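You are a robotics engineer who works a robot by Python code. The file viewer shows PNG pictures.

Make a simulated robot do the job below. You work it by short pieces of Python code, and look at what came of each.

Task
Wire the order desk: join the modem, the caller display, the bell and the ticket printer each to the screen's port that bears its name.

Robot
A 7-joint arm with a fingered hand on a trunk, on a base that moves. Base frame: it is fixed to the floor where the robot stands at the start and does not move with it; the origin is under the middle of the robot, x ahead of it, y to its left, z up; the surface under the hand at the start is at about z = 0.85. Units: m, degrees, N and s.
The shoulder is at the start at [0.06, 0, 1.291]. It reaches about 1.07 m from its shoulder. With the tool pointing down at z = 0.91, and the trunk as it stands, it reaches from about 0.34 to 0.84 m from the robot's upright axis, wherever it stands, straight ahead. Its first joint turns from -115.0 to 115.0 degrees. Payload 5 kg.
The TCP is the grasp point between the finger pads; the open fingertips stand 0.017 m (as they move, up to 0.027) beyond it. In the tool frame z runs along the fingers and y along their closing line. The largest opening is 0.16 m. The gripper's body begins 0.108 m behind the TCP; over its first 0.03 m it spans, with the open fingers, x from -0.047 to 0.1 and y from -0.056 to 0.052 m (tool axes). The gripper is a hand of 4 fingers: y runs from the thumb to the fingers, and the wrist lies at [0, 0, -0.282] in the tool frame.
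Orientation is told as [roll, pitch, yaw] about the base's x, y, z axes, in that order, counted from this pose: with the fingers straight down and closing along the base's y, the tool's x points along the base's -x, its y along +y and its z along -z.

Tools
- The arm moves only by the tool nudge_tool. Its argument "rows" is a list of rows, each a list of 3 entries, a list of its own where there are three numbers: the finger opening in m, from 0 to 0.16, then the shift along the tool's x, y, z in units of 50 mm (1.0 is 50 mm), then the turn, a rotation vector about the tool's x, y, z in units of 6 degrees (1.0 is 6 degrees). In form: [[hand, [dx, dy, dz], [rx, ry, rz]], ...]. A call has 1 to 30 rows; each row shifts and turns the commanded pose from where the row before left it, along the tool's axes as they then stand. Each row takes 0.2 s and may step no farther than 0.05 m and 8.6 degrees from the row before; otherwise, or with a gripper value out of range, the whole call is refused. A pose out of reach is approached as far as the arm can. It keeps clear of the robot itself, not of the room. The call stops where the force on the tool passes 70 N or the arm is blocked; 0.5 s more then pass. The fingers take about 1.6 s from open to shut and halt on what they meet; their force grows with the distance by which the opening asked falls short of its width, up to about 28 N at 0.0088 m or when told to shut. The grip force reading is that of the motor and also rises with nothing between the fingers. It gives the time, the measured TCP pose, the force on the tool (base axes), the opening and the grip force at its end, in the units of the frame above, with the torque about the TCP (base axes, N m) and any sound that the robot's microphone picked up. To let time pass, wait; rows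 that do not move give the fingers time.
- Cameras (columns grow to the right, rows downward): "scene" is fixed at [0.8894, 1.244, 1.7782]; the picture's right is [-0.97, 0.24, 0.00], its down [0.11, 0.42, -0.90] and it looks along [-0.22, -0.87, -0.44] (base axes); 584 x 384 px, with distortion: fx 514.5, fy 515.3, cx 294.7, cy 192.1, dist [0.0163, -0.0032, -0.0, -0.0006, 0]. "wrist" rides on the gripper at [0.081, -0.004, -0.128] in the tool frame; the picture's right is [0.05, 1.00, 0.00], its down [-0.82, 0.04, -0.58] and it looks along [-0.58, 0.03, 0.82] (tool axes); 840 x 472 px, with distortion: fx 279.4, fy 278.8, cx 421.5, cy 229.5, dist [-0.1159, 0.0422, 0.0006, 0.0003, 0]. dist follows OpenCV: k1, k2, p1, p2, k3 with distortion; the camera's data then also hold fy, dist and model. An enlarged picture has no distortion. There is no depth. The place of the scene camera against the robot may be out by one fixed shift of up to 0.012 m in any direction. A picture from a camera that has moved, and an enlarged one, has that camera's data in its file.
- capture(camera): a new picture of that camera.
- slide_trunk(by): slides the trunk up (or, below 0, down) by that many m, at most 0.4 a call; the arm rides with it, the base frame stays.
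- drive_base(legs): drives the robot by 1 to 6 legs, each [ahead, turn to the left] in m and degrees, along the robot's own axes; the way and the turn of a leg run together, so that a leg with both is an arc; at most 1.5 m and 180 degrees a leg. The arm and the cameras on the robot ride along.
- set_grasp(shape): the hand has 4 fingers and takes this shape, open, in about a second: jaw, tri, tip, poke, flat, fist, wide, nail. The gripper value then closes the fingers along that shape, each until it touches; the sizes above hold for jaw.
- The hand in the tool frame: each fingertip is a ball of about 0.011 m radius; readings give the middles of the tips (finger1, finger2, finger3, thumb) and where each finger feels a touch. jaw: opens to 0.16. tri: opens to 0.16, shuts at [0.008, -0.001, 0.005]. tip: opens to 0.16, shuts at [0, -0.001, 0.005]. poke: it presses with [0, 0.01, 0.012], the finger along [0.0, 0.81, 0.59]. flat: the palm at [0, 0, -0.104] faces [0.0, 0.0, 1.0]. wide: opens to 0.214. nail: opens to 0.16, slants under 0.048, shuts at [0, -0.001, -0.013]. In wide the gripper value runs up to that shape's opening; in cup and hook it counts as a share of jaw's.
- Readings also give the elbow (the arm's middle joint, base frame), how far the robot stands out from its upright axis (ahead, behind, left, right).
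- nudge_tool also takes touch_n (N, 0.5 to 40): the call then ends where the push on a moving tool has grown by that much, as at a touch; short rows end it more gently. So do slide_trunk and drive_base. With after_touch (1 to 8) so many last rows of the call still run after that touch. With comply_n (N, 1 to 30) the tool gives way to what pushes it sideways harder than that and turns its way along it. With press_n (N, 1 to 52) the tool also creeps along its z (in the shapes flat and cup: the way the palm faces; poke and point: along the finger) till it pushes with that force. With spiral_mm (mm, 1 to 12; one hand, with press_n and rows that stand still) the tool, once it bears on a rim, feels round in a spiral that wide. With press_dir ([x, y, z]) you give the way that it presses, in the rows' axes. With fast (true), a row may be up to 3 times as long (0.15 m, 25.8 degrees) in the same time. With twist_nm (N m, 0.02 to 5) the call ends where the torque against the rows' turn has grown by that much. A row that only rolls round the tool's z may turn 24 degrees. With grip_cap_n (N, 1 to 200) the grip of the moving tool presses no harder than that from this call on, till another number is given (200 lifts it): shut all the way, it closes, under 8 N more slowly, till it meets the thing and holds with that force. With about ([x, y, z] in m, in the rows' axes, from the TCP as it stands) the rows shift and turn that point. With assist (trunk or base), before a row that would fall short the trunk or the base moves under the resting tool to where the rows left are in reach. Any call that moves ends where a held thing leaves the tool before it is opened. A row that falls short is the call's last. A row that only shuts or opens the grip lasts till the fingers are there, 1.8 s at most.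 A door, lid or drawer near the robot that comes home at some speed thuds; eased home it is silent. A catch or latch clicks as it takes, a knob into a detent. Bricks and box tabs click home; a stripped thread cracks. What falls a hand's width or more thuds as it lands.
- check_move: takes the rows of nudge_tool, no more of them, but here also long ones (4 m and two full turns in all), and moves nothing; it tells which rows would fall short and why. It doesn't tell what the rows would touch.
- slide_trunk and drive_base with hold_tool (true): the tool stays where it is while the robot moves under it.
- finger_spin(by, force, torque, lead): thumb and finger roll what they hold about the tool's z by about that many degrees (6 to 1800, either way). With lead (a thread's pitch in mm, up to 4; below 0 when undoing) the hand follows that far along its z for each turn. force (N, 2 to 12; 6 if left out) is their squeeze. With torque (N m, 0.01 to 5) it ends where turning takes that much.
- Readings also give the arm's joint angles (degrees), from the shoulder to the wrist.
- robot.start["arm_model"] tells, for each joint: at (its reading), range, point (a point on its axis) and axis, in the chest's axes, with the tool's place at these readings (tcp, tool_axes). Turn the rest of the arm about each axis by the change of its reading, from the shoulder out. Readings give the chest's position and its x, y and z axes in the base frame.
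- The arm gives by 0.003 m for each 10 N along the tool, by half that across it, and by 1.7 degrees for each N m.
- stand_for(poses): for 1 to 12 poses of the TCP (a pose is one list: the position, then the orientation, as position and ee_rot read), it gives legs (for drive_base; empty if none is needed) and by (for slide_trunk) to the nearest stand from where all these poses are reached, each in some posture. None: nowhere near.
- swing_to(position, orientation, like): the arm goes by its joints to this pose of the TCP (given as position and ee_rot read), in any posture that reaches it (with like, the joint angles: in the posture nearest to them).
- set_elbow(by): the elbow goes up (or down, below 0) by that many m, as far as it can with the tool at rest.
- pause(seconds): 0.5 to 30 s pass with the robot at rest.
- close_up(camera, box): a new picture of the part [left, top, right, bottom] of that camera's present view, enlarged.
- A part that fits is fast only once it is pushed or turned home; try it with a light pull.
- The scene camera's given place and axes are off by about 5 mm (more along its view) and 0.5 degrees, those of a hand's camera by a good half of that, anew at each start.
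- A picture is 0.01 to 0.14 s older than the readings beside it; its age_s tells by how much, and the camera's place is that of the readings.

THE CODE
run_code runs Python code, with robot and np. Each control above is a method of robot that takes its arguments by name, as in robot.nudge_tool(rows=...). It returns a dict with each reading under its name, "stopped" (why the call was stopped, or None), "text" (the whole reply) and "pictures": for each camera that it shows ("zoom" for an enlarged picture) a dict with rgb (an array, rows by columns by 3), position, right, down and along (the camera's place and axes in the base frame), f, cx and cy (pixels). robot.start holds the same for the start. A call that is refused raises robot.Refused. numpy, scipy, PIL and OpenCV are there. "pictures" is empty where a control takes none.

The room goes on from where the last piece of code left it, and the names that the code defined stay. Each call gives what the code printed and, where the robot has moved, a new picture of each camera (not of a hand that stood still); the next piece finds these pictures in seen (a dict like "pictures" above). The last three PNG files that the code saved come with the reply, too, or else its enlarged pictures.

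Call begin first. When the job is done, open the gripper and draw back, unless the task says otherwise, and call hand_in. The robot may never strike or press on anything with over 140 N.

Request:
begin()

```text
The code runs in /workdir/runs/start0.
t: 0.0
position: [0.4838, -0.2504, 1.1797]
ee_rot: [0.0, -0.1, -0.1]
contact_force: [-0.6, 0.8, -0.4]
ft_torque: [0.02, 0.0, -0.02]
width: 0.1598
gripper_force: 0.0
shape: jaw
fingertips: [[0.0297, 0.0898, 0.007], [0.0008, 0.0896, 0.0066], [-0.0305, 0.0901, 0.0076], [0.0004, -0.0926, 0.0037]]
joint angles: [-0.5, 19.5, -36.7, 108.4, -4.3, 66.3, -150.5]
elbow: [0.2182, -0.0224, 1.6451]
trunk travel left (down, up): [-0.9, 0.09]
robot x, y, heading: [0.004, -0.0044, 0.0]
stands out: [0.549, 0.302, 0.345, 0.358]
chest position: [0.0004, -0.0005, 1.2907]
chest axes: [[1.0, 0.0, 0.0], [0.0, 1.0, 0.0], [0.0, 0.0, 1.0]]
at 0 s; pictures: scene, wrist
```

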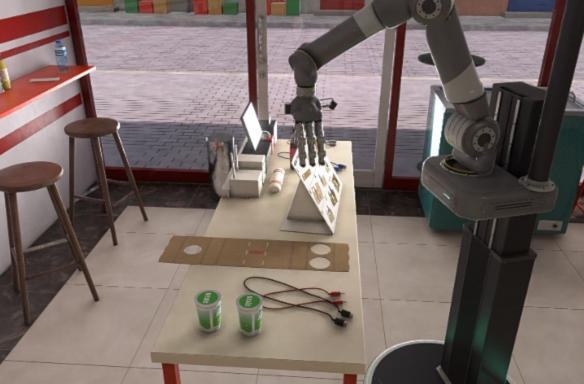

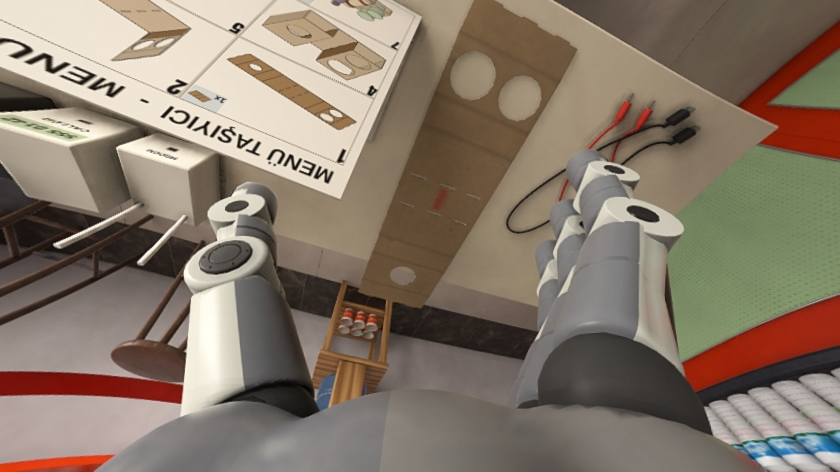

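```python
print(robot.start.keys())
for k,v in robot.start.items():
    if k not in('pictures',): print(k, v)
for c,p in robot.start['pictures'].items():
    print(c,{k:(v if k!='rgb' else v.shape) for k,v in p.items()})
r=robot.close_up(camera='scene',box=[190,80,370,220])
r=robot.close_up(camera='scene',box=[160,220,380,370])
```

```text
dict_keys(['stopped', 'text', 't', 'position', 'ee_rot', 'contact_force', 'ft_torque', 'width', 'gripper_force', 'shape', 'fingertips', 'joint angles', 'elbow', 'trunk travel left (down, up)', 'robot x, y, heading', 'stands out', 'chest position', 'chest axes', 'pictures', 'arm_model'])
stopped None
text t: 0.0
position: [0.4838, -0.2504, 1.1797]
ee_rot: [0.0, -0.1, -0.1]
contact_force: [-0.6, 0.8, -0.4]
ft_torque: [0.02, 0.0, -0.02]
width: 0.1598
gripper_force: 0.0
shape: jaw
fingertips: [[0.0297, 0.0898, 0.007], [0.0008, 0.0896, 0.0066], [-0.0305, 0.0901, 0.0076], [0.0004, -0.0926, 0.0037]]
joint angles: [-0.5, 19.5, -36.7, 108.4, -4.3, 66.3, -150.5]
elbow: [0.2182, -0.0224, 1.6451]
trunk travel left (down, up): [-0.9, 0.09]
robot x, y, heading: [0.004, -0.0044, 0.0]
stands out: [0.549, 0.302, 0.345, 0.358]
chest position: [0.0004, -0.0005, 1.2907]
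chest axes: [[1.0, 0.0, 0.0], [0.0, 1.0, 0.0], [0.0, 0.0, 1.0]]
t 0.0
position [0.4838, -0.2504, 1.1797]
ee_rot [0.0, -0.1, -0.1]
contact_force [-0.6, 0.8, -0.4]
ft_torque [0.02, 0.0, -0.02]
width 0.1598
gripper_force 0.0
shape jaw
fingertips [[0.0297, 0.0898, 0.007], [0.0008, 0.0896, 0.0066], [-0.0305, 0.0901, 0.0076], [0.0004, -0.0926, 0.0037]]
joint angles [-0.5, 19.5, -36.7, 108.4, -4.3, 66.3, -150.5]
elbow [0.2182, -0.0224, 1.6451]
trunk travel left (down, up) [-0.9, 0.09]
robot x, y, heading [0.004, -0.0044, 0.0]
stands out [0.549, 0.302, 0.345, 0.358]
chest position [0.0004, -0.0005, 1.2907]
chest axes [[1.0, 0.0, 0.0], [0.0, 1.0, 0.0], [0.0, 0.0, 1.0]]
arm_model {'at': [-0.51, 19.46, -36.72, 108.36, -4.26, 66.34, -150.45], 'range': [[-112.0, 112.0], [-18.0, 155.0], [-147.0, 147.0], [2.0, 147.0], [-164.0, 164.0], [-164.0, 164.0], [-172.0, 172.0]], 'point': [[0.0599, 0.0, -0.0999], [0.0599, 0.0, 0.0001], [0.0986, 0.0003, 0.1095], [0.2189, -0.0222, 0.3543], [0.3186, -0.1002, 0.3171], [0.4836, -0.2504, 0.17], [0.4837, -0.2504, 0.1]], 'axis': [[0.0, 0.0, -1.0], [-0.009, 1.0, 0.0], [0.3331, 0.003, 0.9429], [0.5566, 0.8066, -0.1992], [0.6175, -0.562, -0.5504], [0.7537, 0.4272, -0.4994], [0.0011, -0.0002, -1.0]], 'slides': [False, False, False, False, False, False, False], 'tcp': [0.4839, -0.2505, -0.1117], 'tool_axes': [[-1.0, -0.0003, -0.0011], [-0.0003, 1.0, -0.0002], [0.0011, -0.0002, -1.0]]}
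scene {'position': array([0.8894, 1.244 , 1.7782]), 'right': array([-0.9702,  0.2424,  0.    ]), 'down': array([ 0.1057,  0.4232, -0.8998]), 'along': array([-0.2181, -0.873 , -0.4362]), 'f': 514.5, 'cx': 294.7, 'cy': 192.1, 'fy': 515.3, 'dist': array([ 0.0163, -0.0032, -0.    , -0.0006,  0.    ]), 'model': 'radial', 'age_s': 0.053, 'rgb': (384, 584, 3)}
wrist {'position': array([ 0.4015, -0.2549,  1.3059]), 'right': array([-5.180e-02,  9.987e-01,  2.000e-04]), 'down': array([0.8141, 0.0421, 0.5792]), 'along': array([ 0.5784,  0.0301, -0.8152]), 'f': 279.4, 'cx': 421.5, 'cy': 229.5, 'fy': 278.8, 'dist': array([-0.1159,  0.0422,  0.0006,  0.0003,  0.    ]), 'model': 'radial', 'age_s': 0.041, 'rgb': (472, 840, 3)}
at 0 s; pictures: 002_zoom.png, 003_zoom.png
```

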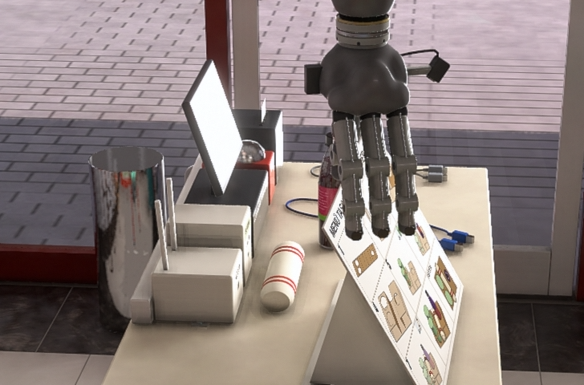

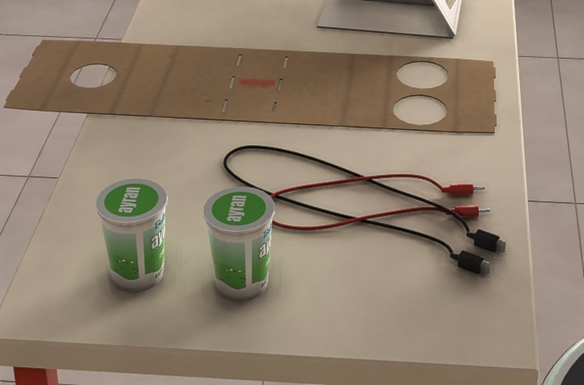

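```python
import cv2, numpy as np
from PIL import Image
from scipy.spatial.transform import Rotation as Rot
np.set_printoptions(precision=4,suppress=True,linewidth=150)
R0=np.diag([-1.,1,-1])
def rpy2R(r): return Rot.from_euler('xyz',r,degrees=True).as_matrix()@R0
def R2rpy(R): return Rot.from_matrix(R@R0.T).as_euler('xyz',degrees=True)
def KD(p):
    K=np.array([[p['f'],0,p['cx']],[0,p.get('fy',p['f']),p['cy']],[0,0,1.]])
    d=np.array(p['dist'],float) if 'dist' in p and p['dist'] is not None else np.zeros(5)
    return K,d
def camR(p): return np.array([p['right'],p['down'],p['along']],float).T
def ray(p,u,v):
    K,d=KD(p)
    x=cv2.undistortPointsIter(np.array([[[u,v]]],float),K,d,None,None,(cv2.TERM_CRITERIA_COUNT|cv2.TERM_CRITERIA_EPS,100,1e-9))[0,0]
    w=camR(p)@np.array([x[0],x[1],1.]); return np.array(p['position'],float),w/np.linalg.norm(w)
def onz(p,u,v,z=0.85):
    o,w=ray(p,u,v); return o+w*(z-o[2])/w[2]
def onplane(p,u,v,pt,n):
    o,w=ray(p,u,v); n=np.array(n,float); return o+w*((np.array(pt)-o)@n)/(w@n)
def proj(p,X):
    K,d=KD(p); X=np.atleast_2d(np.array(X,float))
    c=(X-np.array(p['position']))@camR(p)
    return cv2.projectPoints(c,np.zeros(3),np.zeros(3),K,d)[0][:,0]
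def tri(obs):
    A=np.zeros((3,3));b=np.zeros(3);rs=[]
    for p,u,v in obs:
        o,w=ray(p,u,v);M=np.eye(3)-np.outer(w,w);A+=M;b+=M@o;rs.append((o,M))
    X=np.linalg.solve(A,b); return X,[round(float(np.linalg.norm(M@(X-o))),4) for o,M in rs]
S0=robot.start['pictures']['scene'];W0=robot.start['pictures']['wrist']
for n,(u,v) in dict(nearL=(151,352),nearR=(365,364),farR=(351,141),modem=(260,196),screen=(268,160),blue=(340,168),gray=(325,144),red=(336,294),black=(342,321),sign1=(280,230),sign2=(334,236),bottle=(293,170),roll=(275,186)).items():
    print(n,onz(S0,u,v))
print(onz(W0,778,127),onz(W0,627,105),onz(W0,686,134),onz(W0,170,190))
print(tri([(S0,365,364),(W0,778,127)]))
```

```text
nearL [0.9994 0.1924 0.85  ]
nearR [0.4917 0.3622 0.85  ]
farR [-0.006  -1.1326  0.85  ]
modem [ 0.5712 -0.6127  0.85  ]
screen [ 0.4637 -0.9826  0.85  ]
blue [ 0.1629 -0.8084  0.85  ]
gray [ 0.1381 -1.1231  0.85  ]
red [0.4736 0.0801 0.85  ]
black [0.4951 0.198  0.85  ]
sign1 [ 0.552  -0.3243  0.85  ]
sign2 [ 0.3768 -0.2373  0.85  ]
bottle [ 0.3772 -0.8382  0.85  ]
roll [ 0.492  -0.6913  0.85  ]
[0.4836 0.3449 0.85  ] [0.4628 0.078  0.85  ] [0.4998 0.2049 0.85  ] [ 0.6555 -0.7323  0.85  ]
(array([0.4865, 0.3547, 0.842 ]), [0.0017, 0.0017])
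at 0 s; pictures: none, as the robot has not moved
```

```python
TH=np.radians(-18.4)
def setT(th):
    global TH,U,V,TR
    TH=th;U=np.array([np.cos(TH),np.sin(TH),0]);V=np.array([-np.sin(TH),np.cos(TH),0]);TR=np.array([U,V,[0,0,1.]]).T
setT(TH)
Z=np.array([0,0,1.])
def T2B(q): return TR@np.array(q,float)
def B2T(p): return TR.T@np.array(p,float)
def RT(roll=0,pitch=0,yaw=0): return TR@rpy2R([roll,pitch,yaw])
last=dict(robot.start); G={'w':0.16}
def upd(r):
    global last
    if 'position' in r: last=r
    return r
def pose(): return np.array(last['position'],float),rpy2R(last['ee_rot'])
def brief(r=None):
    r=r or last
    print('t',r.get('t'),'T',B2T(r['position']),'rpyT',R2rpy(TR.T@rpy2R(r['ee_rot'])).round(1),'F_T',B2T(r['contact_force']).round(1),'w',r['width'],'g',r['gripper_force'],'stop',r['stopped'],'q',r['joint angles'])
    for l in r['text'].split('\n'):
        if any(k in l for k in('sound','short','touch','heard','click','thud')): print('   ',l)
def mkrows(p0,Ra,p1,Rb,w,step=0.04,ang=7.5,n=None):
    rv=Rot.from_matrix(Ra.T@Rb).as_rotvec()
    if n is None: n=int(max(1,np.ceil(np.linalg.norm(p1-p0)/step),np.ceil(np.degrees(np.linalg.norm(rv))/ang)))
    rows=[];R=Ra.copy();dR=Rot.from_rotvec(rv/n).as_matrix()
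    for i in range(n):
        d=R.T@(p1-p0)/n
        rows.append([float(w),[float(x) for x in d/0.05],[float(x) for x in np.degrees(rv/n)/6]]);R=R@dR
    return rows
def move(p=None,R=None,w=None,step=0.04,ang=7.5,check=False,quiet=False,**kw):
    p0,Ra=pose()
    p=p0 if p is None else np.array(p,float);R=Ra if R is None else R
    if w is not None and not check: G['w']=w
    rows=mkrows(p0,Ra,p,R,G['w'],step,ang)
    if check:
        r=robot.check_move(rows=mkrows(p0,Ra,p,R,G['w'],n=min(30,len(rows))));print(r['text']);return r
    for i in range(0,len(rows),30):
        r=upd(robot.nudge_tool(rows=rows[i:i+30],**kw))
        if r['stopped']: break
    if not quiet: brief(r)
    return r
def mT(q,R=None,**kw): return move(T2B(q),R,**kw)
def save(p,name,rot=0,scale=1):
    im=p['rgb'] if isinstance(p,dict) else p
    im=np.rot90(im,rot)
    im=Image.fromarray(np.ascontiguousarray(im))
    if scale!=1: im=im.resize((int(im.width*scale),int(im.height*scale)),Image.LANCZOS)
    im.save(name)
def cap(c='wrist'): return robot.capture(camera=c)['pictures'][c]
def zoom(box,c='wrist'): return robot.close_up(camera=c,box=[int(b) for b in box])['pictures']['zoom']
brief()
mT([0.50,-0.12,1.27],RT())
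mT([0.42,-0.6,1.27],RT(0,-10,0),check=True)
```

```text
t 0.0 T [ 0.5381 -0.0849  1.1797] rpyT [-0.  -0.1 18.3] F_T [-0.8  0.6 -0.4] w 0.1598 g 0.0 stop None q [-0.5, 19.5, -36.7, 108.4, -4.3, 66.3, -150.5]
t 1.1 T [ 0.5002 -0.1208  1.2683] rpyT [0.1 0.  0.1] F_T [ 1.3 -0.5 -0.4] w 0.1598 g 0.0 stop None q [-2.5, 9.4, -42.4, 106.1, -15.6, 79.2, -136.5]
every row is in reach
fingertips at the last pose, as now bent (base frame): [[0.211, -0.607, 1.261], [0.239, -0.617, 1.266], [0.267, -0.626, 1.271], [0.181, -0.789, 1.269]]
at 1 s; pictures: scene, wrist
```

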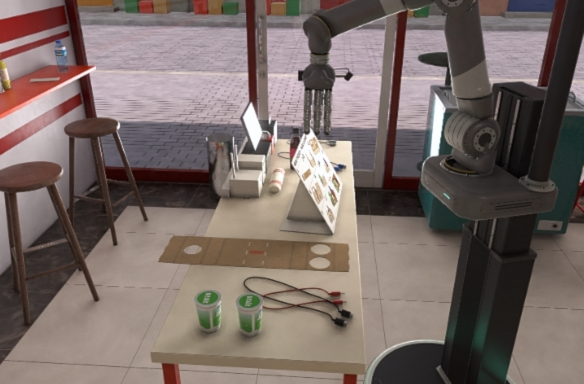

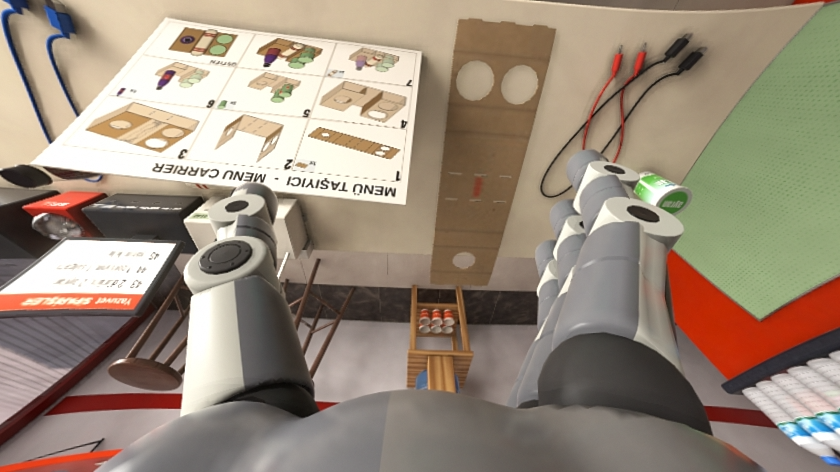

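```python
W1=seen['wrist']
mT([0.42,-0.68,1.27],RT(0,-10,0))
W2=cap();save(W2,'a.png',2,1.5)
```

```text
t 5.4 T [ 0.4295 -0.6197  1.2721] rpyT [-0.1 -8.9 -0.3] F_T [-0.1 -0.6 -0.6] w 0.1598 g 0.0 stop None q [100.7, 62.3, 70.4, 38.9, -89.7, 114.8, -172.4]
    out of reach, approached as far as the arm can: row 14 (row 14: joint 7 at its end (1 is at the shoulder); short by 0.025 m and 0.0 degrees)
at 5 s; pictures: scene, wrist, a.png
```

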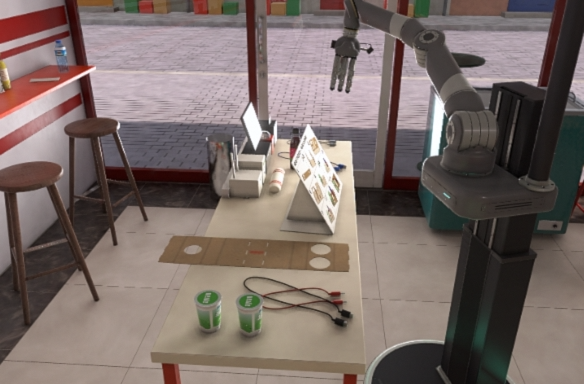

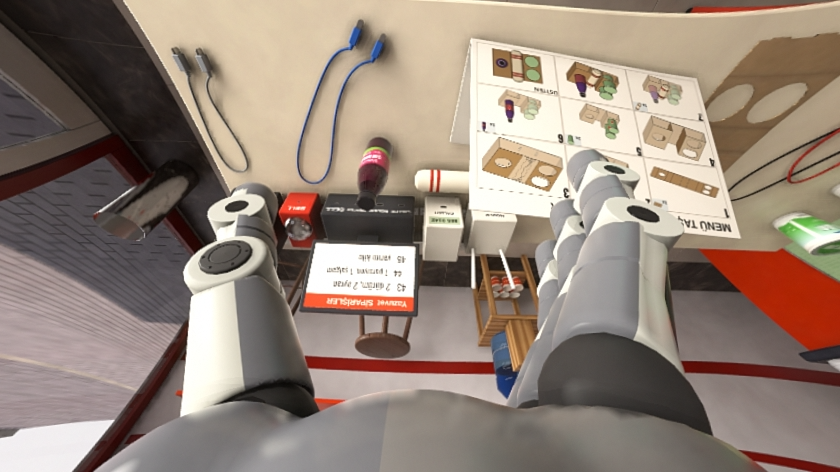

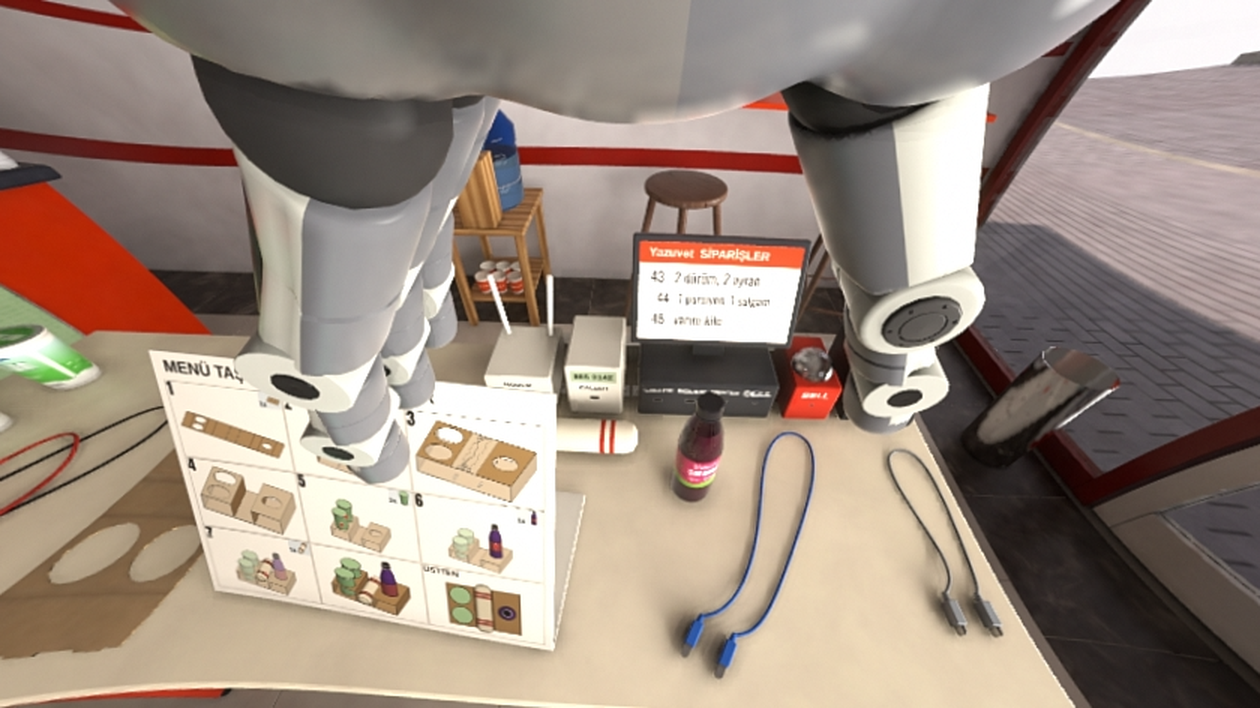

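```python
z1=zoom([270,170,410,250]);z2=zoom([400,170,540,250]);z3=zoom([160,10,400,100])
save(z1,'a.png',2,1.3);save(z2,'b.png',2,1.3);save(z3,'c.png',2,1.3)
print({k:(v if k!='rgb' else v.shape) for k,v in z1.items()})
```

```text
{'position': array([ 0.1155, -0.6953,  1.3846]), 'right': array([ 0.2717,  0.9623, -0.0111]), 'down': array([ 0.6929, -0.1876,  0.6962]), 'along': array([ 0.6678, -0.1968, -0.7178]), 'f': 1593.9, 'cx': 901.7, 'cy': 353.5, 'age_s': 0.043, 'rgb': (475, 840, 3)}
at 5 s; pictures: a.png, b.png, c.png
```

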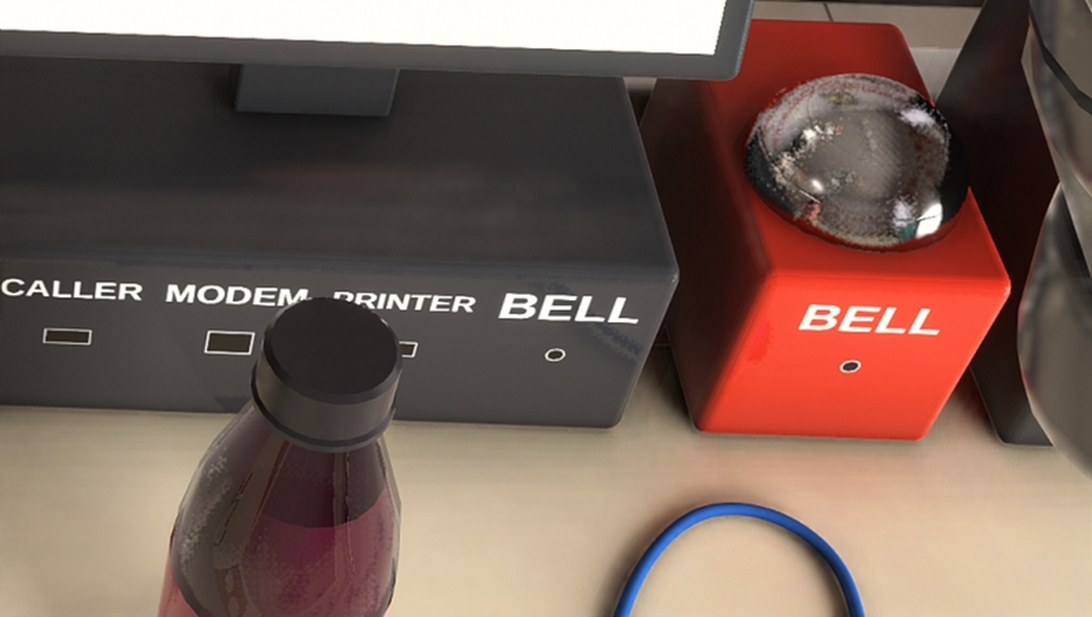

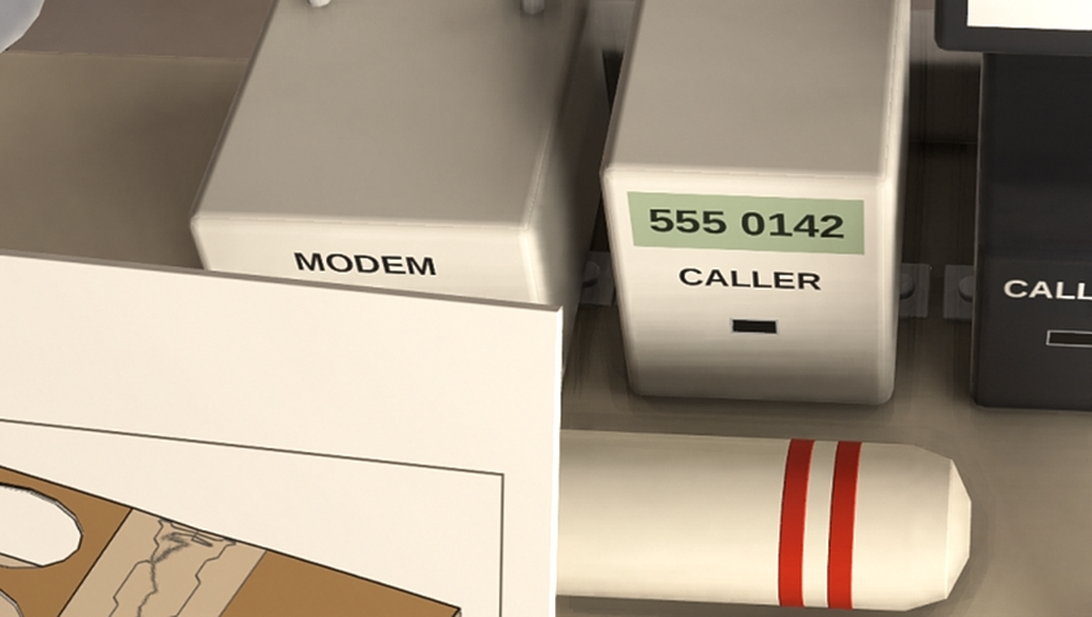

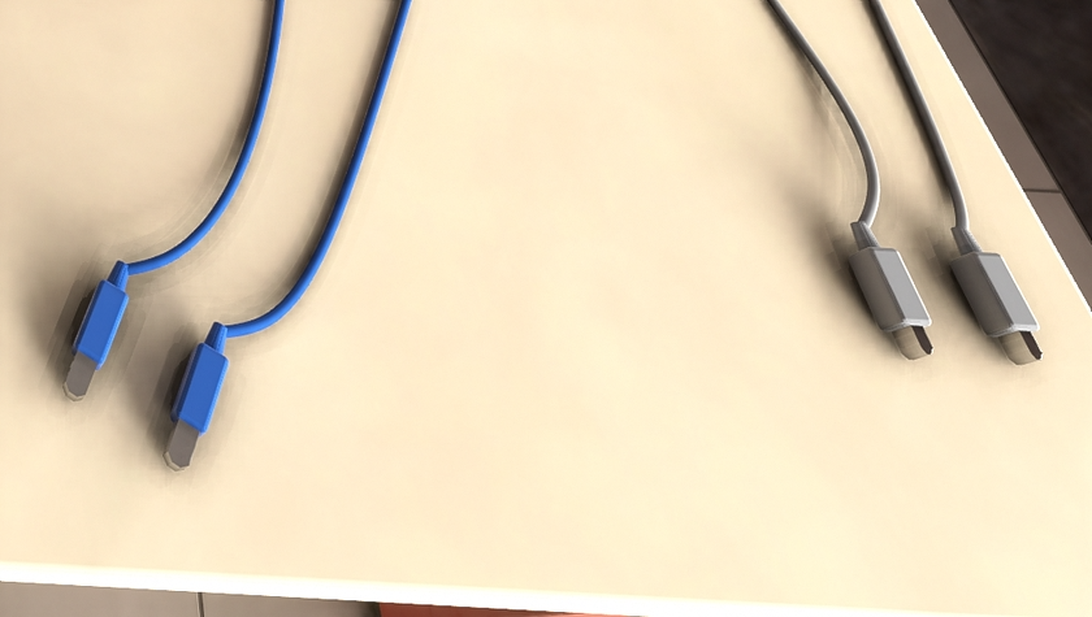

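```python
for n,(u,v) in dict(fridge1=(424,231),fridge2=(560,236),fridge3=(420,205),door1=(352,188),door2=(400,191),base1=(366,378),base2=(420,343)).items():
    print(n,B2T(onz(S0,u,v,0 if 'base' not in n else 0.3)))
def R2(u,v,s=1.5,W=840,H=472): return (W-1-((u+.5)/s-.5),H-1-((v+.5)/s-.5))
for n,(u,v) in dict(sign_fl=(215,590),sign_fr=(554,650),sign_br=(585,495),bottle=(690,485),scrL=(638,413),scrR=(768,417),bellL=(785,417),bellR=(828,418),calL=(572,411),calR=(620,412),blue1=(693,632),blue2=(728,652),gray1=(953,612),gray2=(987,612),edge1=(1075,706),edge2=(915,418),wrapR=(637,440)).items():
    print(n,B2T(onz(W2,*R2(u,v))))
X,e=tri([(W2,*R2(556,394)),(W1,33,163)]);print('signtopR',B2T(X),e)
X,e=tri([(W2,*R2(149,351)),(W1,407,204),(W0,341,198)]);print('signtopL',B2T(X),e)
X,e=tri([(W2,*R2(554,650)),(W1,166,18)]);print('signfr',B2T(X),e)
X,e=tri([(W2,*R2(215,590)),(W1,421,50),(W0,421,17)]);print('signfl',B2T(X),e)
X,e=tri([(W2,*R2(711,403)),(W1,20,176)]);print('bottletop',B2T(X),e)
X,e=tri([(W2,*R2(632,345)),(W1,183,241)]);print('screen BL',B2T(X),e)
X,e=tri([(W2,*R2(634,233)),(W1,139,316)]);print('screen TL',B2T(X),e)
z=zoom([330,60,584,384],'scene')
```

```text
fridge1 [-0.199  -1.6557 -0.    ]
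fridge2 [-1.0984 -1.6592  0.    ]
fridge3 [-0.2268 -2.0467  0.    ]
door1 [ 0.2765 -2.307   0.    ]
door2 [-0.1029 -2.2802 -0.    ]
base1 [0.2931 0.0003 0.3   ]
base2 [ 0.0632 -0.2062  0.3   ]
sign_fl [ 0.4334 -0.1248  0.85  ]
sign_fr [ 0.402  -0.5462  0.85  ]
sign_br [ 0.5906 -0.5602  0.85  ]
bottle [ 0.613  -0.7052  0.85  ]
scrL [ 0.736  -0.6289  0.85  ]
scrR [ 0.738 -0.838  0.85 ]
bellL [ 0.7391 -0.8662  0.85  ]
bellR [ 0.7399 -0.9382  0.85  ]
calL [ 0.7341 -0.5233  0.85  ]
calR [ 0.7365 -0.6001  0.85  ]
blue1 [ 0.4274 -0.6999  0.85  ]
blue2 [ 0.4084 -0.7377  0.85  ]
gray1 [ 0.4536 -1.0138  0.85  ]
gray2 [ 0.4549 -1.0554  0.85  ]
edge1 [ 0.378 -1.091  0.85 ]
edge2 [ 0.7453 -1.0912  0.85  ]
wrapR [ 0.6847 -0.6288  0.85  ]
signtopR [ 0.5526 -0.556   1.1105] [0.001, 0.001]
signtopL [ 0.5854 -0.1352  1.1091] [0.0007, 0.0009, 0.0011]
signfr [ 0.4012 -0.5462  0.851 ] [0.0007, 0.0007]
signfl [ 0.4329 -0.1261  0.8511] [0.0003, 0.0023, 0.002]
bottletop [ 0.6119 -0.7047  1.0328] [0.0019, 0.0019]
screen BL [ 0.784  -0.6156  0.9557] [0.0017, 0.0017]
screen TL [ 0.8389 -0.613   1.1081] [0.0002, 0.0002]
at 5 s; pictures: 013_zoom.png
```

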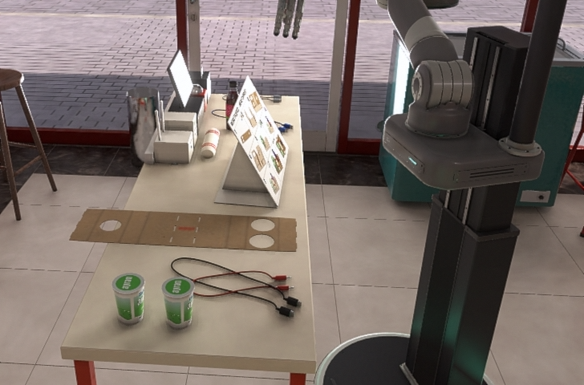

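```python
AM=robot.start['arm_model']
qa=np.array(AM['at']);PT=np.array(AM['point']);AX=np.array(AM['axis']);AX/=np.linalg.norm(AX,axis=1)[:,None];RG=np.array(AM['range'])
def fk(q):
    R=np.eye(3);t=np.zeros(3);pts=[]
    for i in range(7):
        pts.append(R@PT[i]+t)
        Ri=Rot.from_rotvec(AX[i]*np.radians(q[i]-qa[i])).as_matrix()
        t=t+R@(PT[i]-Ri@PT[i]);R=R@Ri
    return R@np.array(AM['tcp'])+t,R@np.array(AM['tool_axes']).T,np.array(pts)
p,R,pts=fk(last['joint angles']);print(p+last['chest position'],last['position'],R2rpy(R),last['ee_rot'])
p,R,pts=fk([0,30,0,90,0,60,0]);print(p,R2rpy(R),pts)
mT([0.45,-0.1,1.27],RT(0,0,0))
mT([0.47,0.26,1.2],RT(0,0,0))
mT([0.47,0.28,1.02],RT(0,0,0))
W3=cap();save(W3,'a.png',2,1.5)
```

```text
[ 0.2112 -0.7228  1.2709] [0.2119, -0.7236, 1.2721] [ -0.1144  -8.9051 -18.6319] [-0.1, -8.9, -18.7]
[ 0.6947  0.0611 -0.1179] [   3.4647   15.4775 -114.7865] [[ 0.0599  0.     -0.0999]
 [ 0.0599  0.      0.0001]
 [ 0.118  -0.      0.1006]
 [ 0.2876  0.      0.3154]
 [ 0.4164  0.      0.2867]
 [ 0.6478  0.      0.1531]
 [ 0.6595  0.0152  0.0857]]
t 8.8 T [ 0.4467 -0.0975  1.2664] rpyT [-0.7 -0.3  0. ] F_T [ 0.6 -0.5  0.4] w 0.1598 g 0.2 stop None q [87.5, -1.9, 51.9, 116.0, -20.3, 76.4, -129.3]
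t 11.4 T [0.4694 0.2594 1.2065] rpyT [0.7 0.1 0. ] F_T [ 0.2 -0.3 -0.1] w 0.1598 g 0.1 stop None q [40.8, 22.6, 63.0, 109.5, -42.4, 72.2, -60.3]
t 12.9 T [0.4671 0.28   1.0185] rpyT [-0.2  0.2  0.2] F_T [0.  0.2 0. ] w 0.1598 g 0.0 stop None q [23.7, 40.9, 46.2, 114.7, -56.7, 50.8, -36.2]
at 13 s; pictures: scene, wrist, a.png
```

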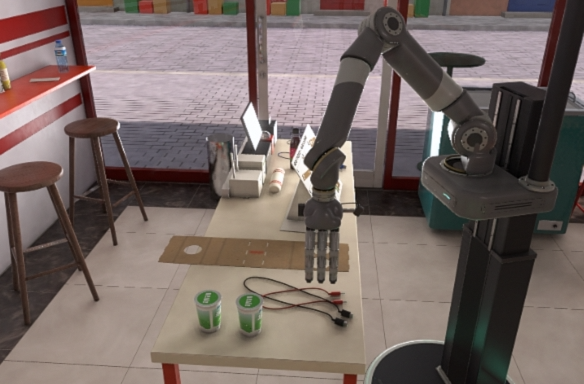

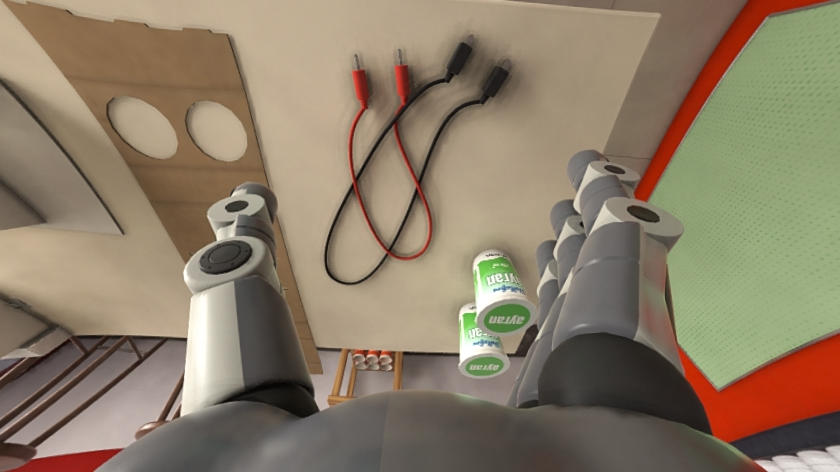

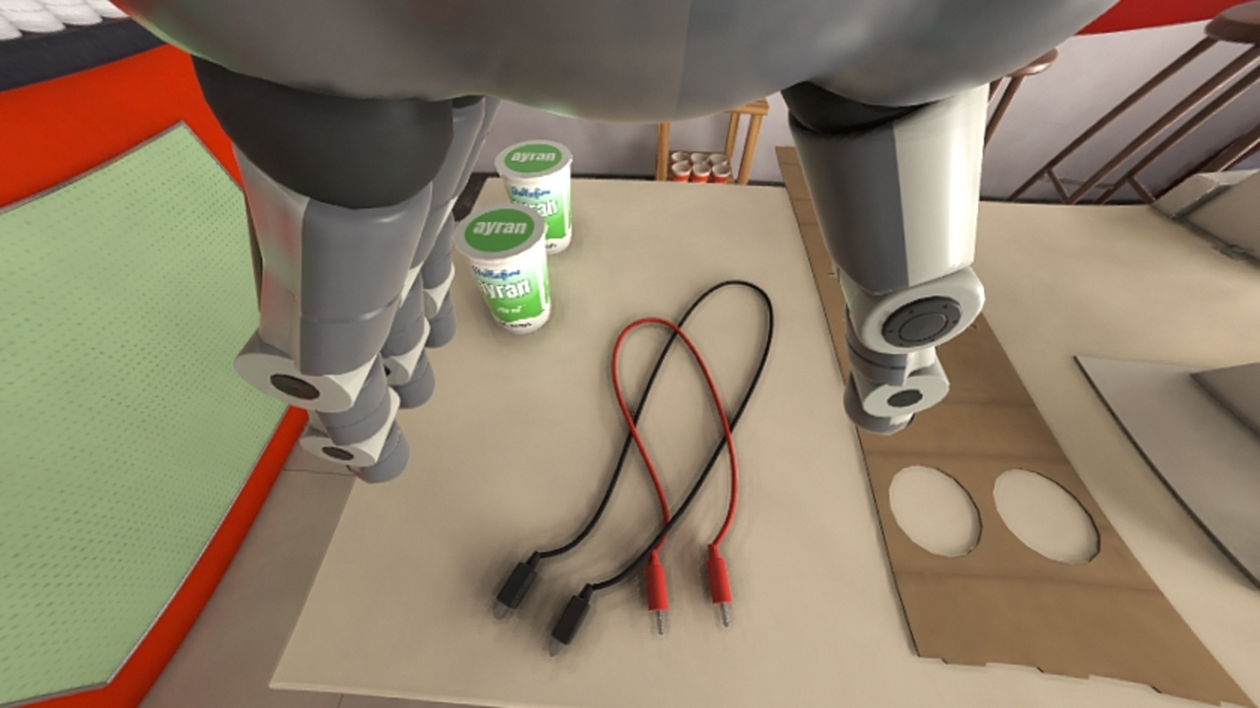

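```python
z1=zoom([335,35,425,125]);z2=zoom([430,25,530,115]);z3=zoom([320,80,470,290])
save(z1,'a.png',2,1.5);save(z2,'b.png',2,1.5);save(z3,'c.png',2,2)
print(z1['rgb'].shape,z2['rgb'].shape,z3['rgb'].shape)
Zr,Zb=z1,z2
```

```text
(475, 840, 3) (475, 840, 3) (475, 840, 3)
at 13 s; pictures: a.png, b.png, c.png
```

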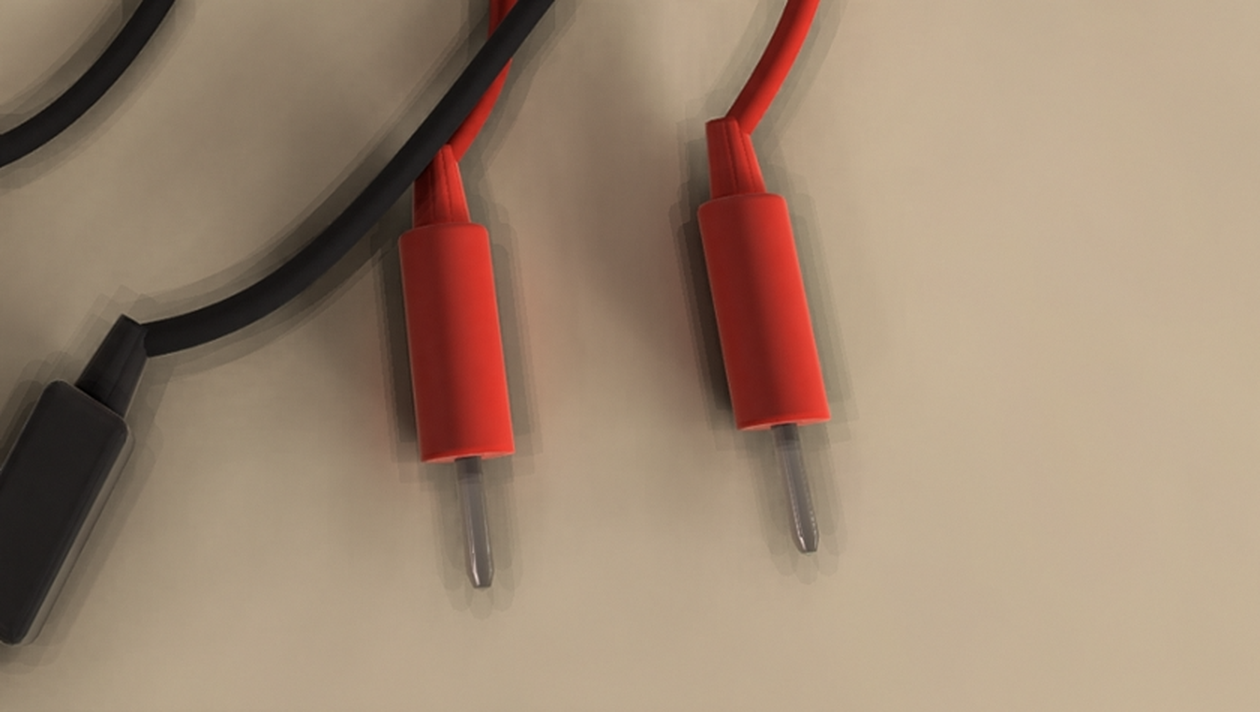

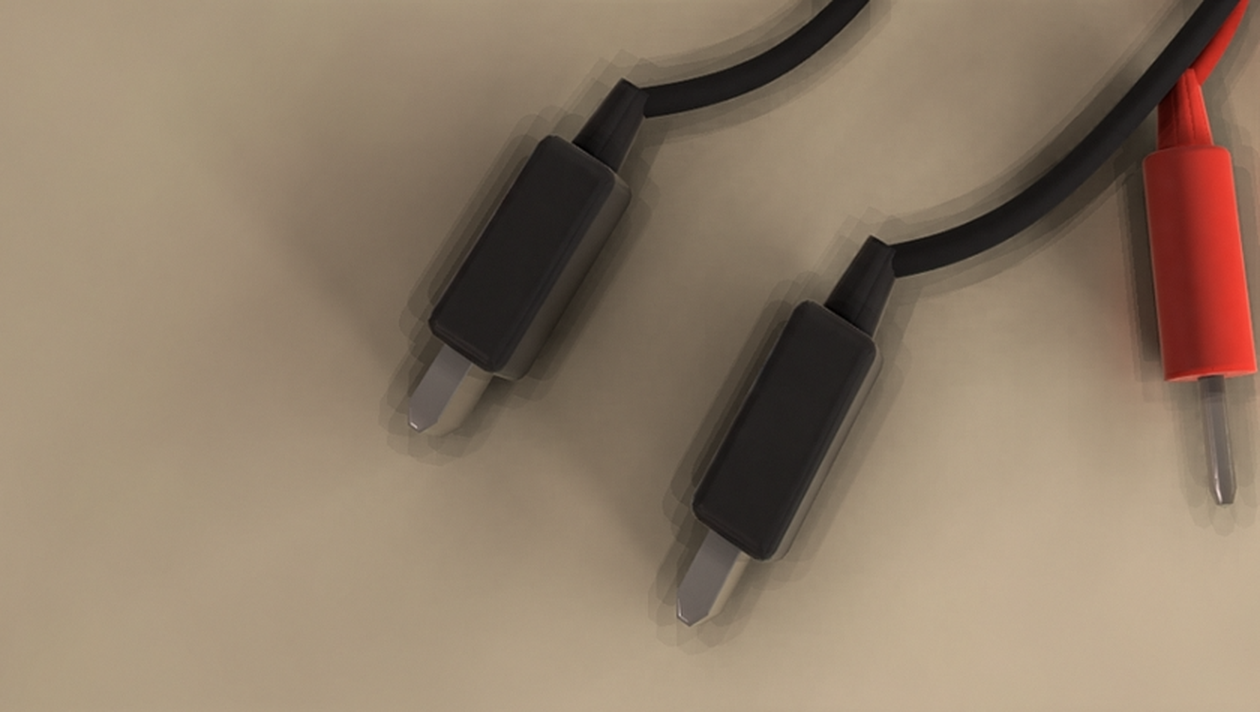

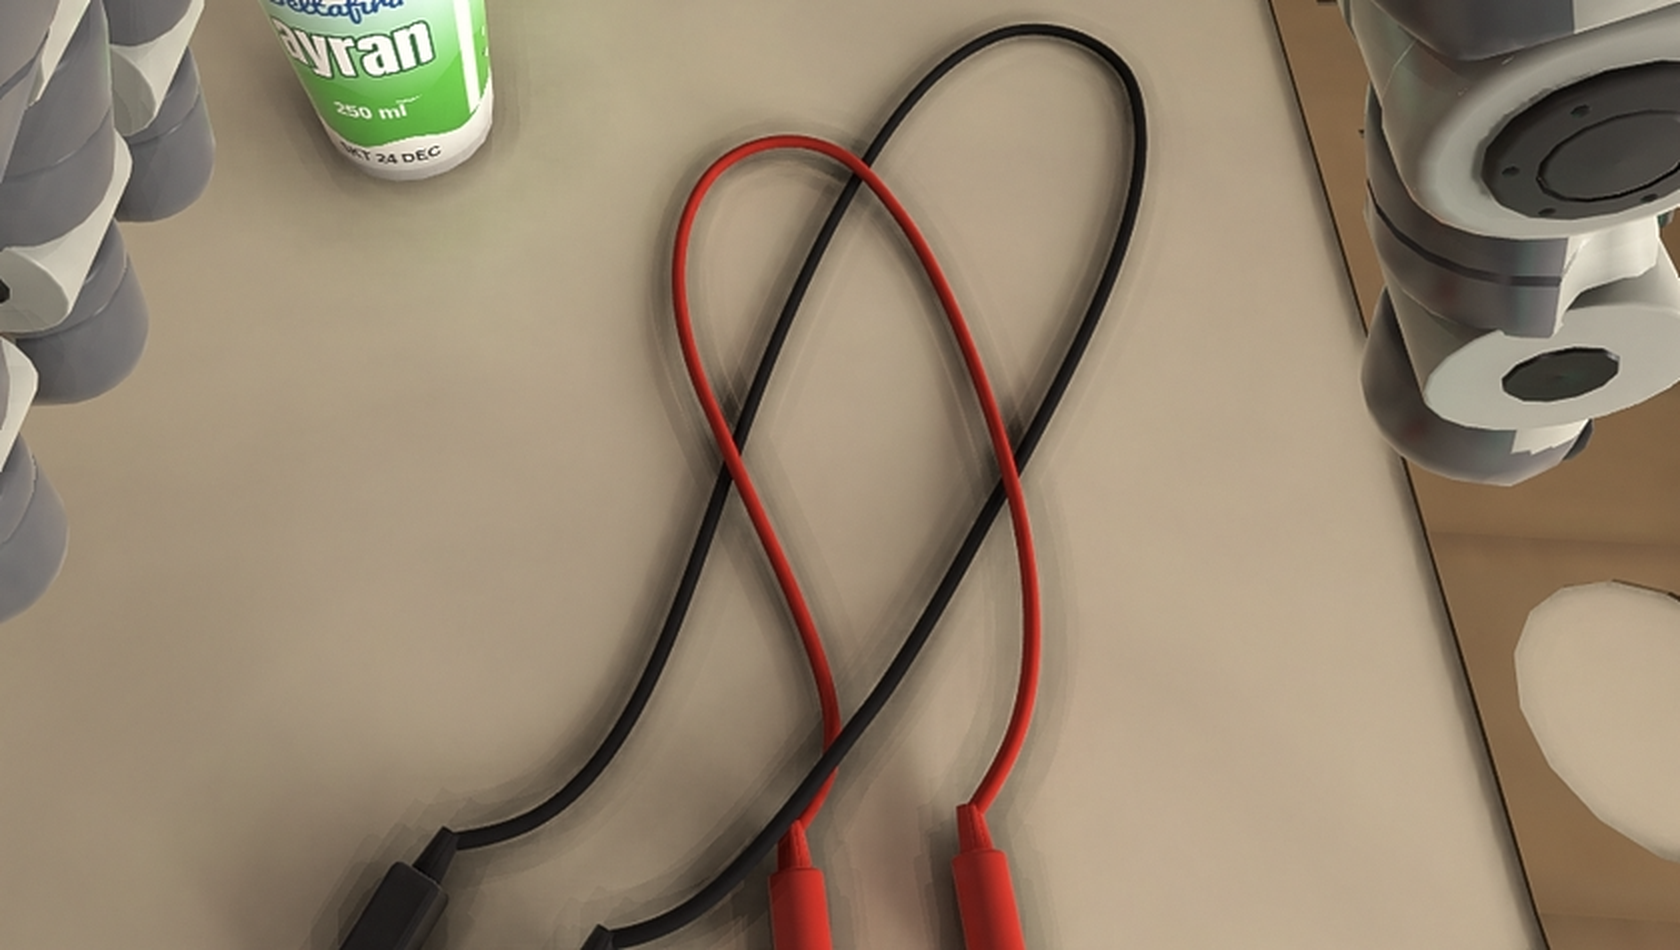

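```python
mT([0.45,0.27,0.98],RT(0,0,65))
W4=cap();save(W4,'a.png',2,1.5)
c=proj(W4,T2B([0.42,0.335,0.86]))[0];print(c)
Zb2=zoom([c[0]-70,c[1]-45,c[0]+70,c[1]+45]);save(Zb2,'b.png',2,1.5)
c=proj(W4,T2B([0.43,0.24,0.86]))[0];print(c)
Zr2=zoom([c[0]-70,c[1]-45,c[0]+70,c[1]+45]);save(Zr2,'c.png',2,1.5)
```

```text
t 15.1 T [0.4522 0.2691 0.9814] rpyT [ 0.3  0.  65.2] F_T [-0.3  0.1  0.4] w 0.1598 g 0.1 stop None q [28.2, 47.3, 50.8, 118.0, -69.0, 50.2, -91.2]
[475.5744 191.1385]
[432.6982 102.1234]
at 15 s; pictures: scene, wrist, a.png, b.png, c.png
```

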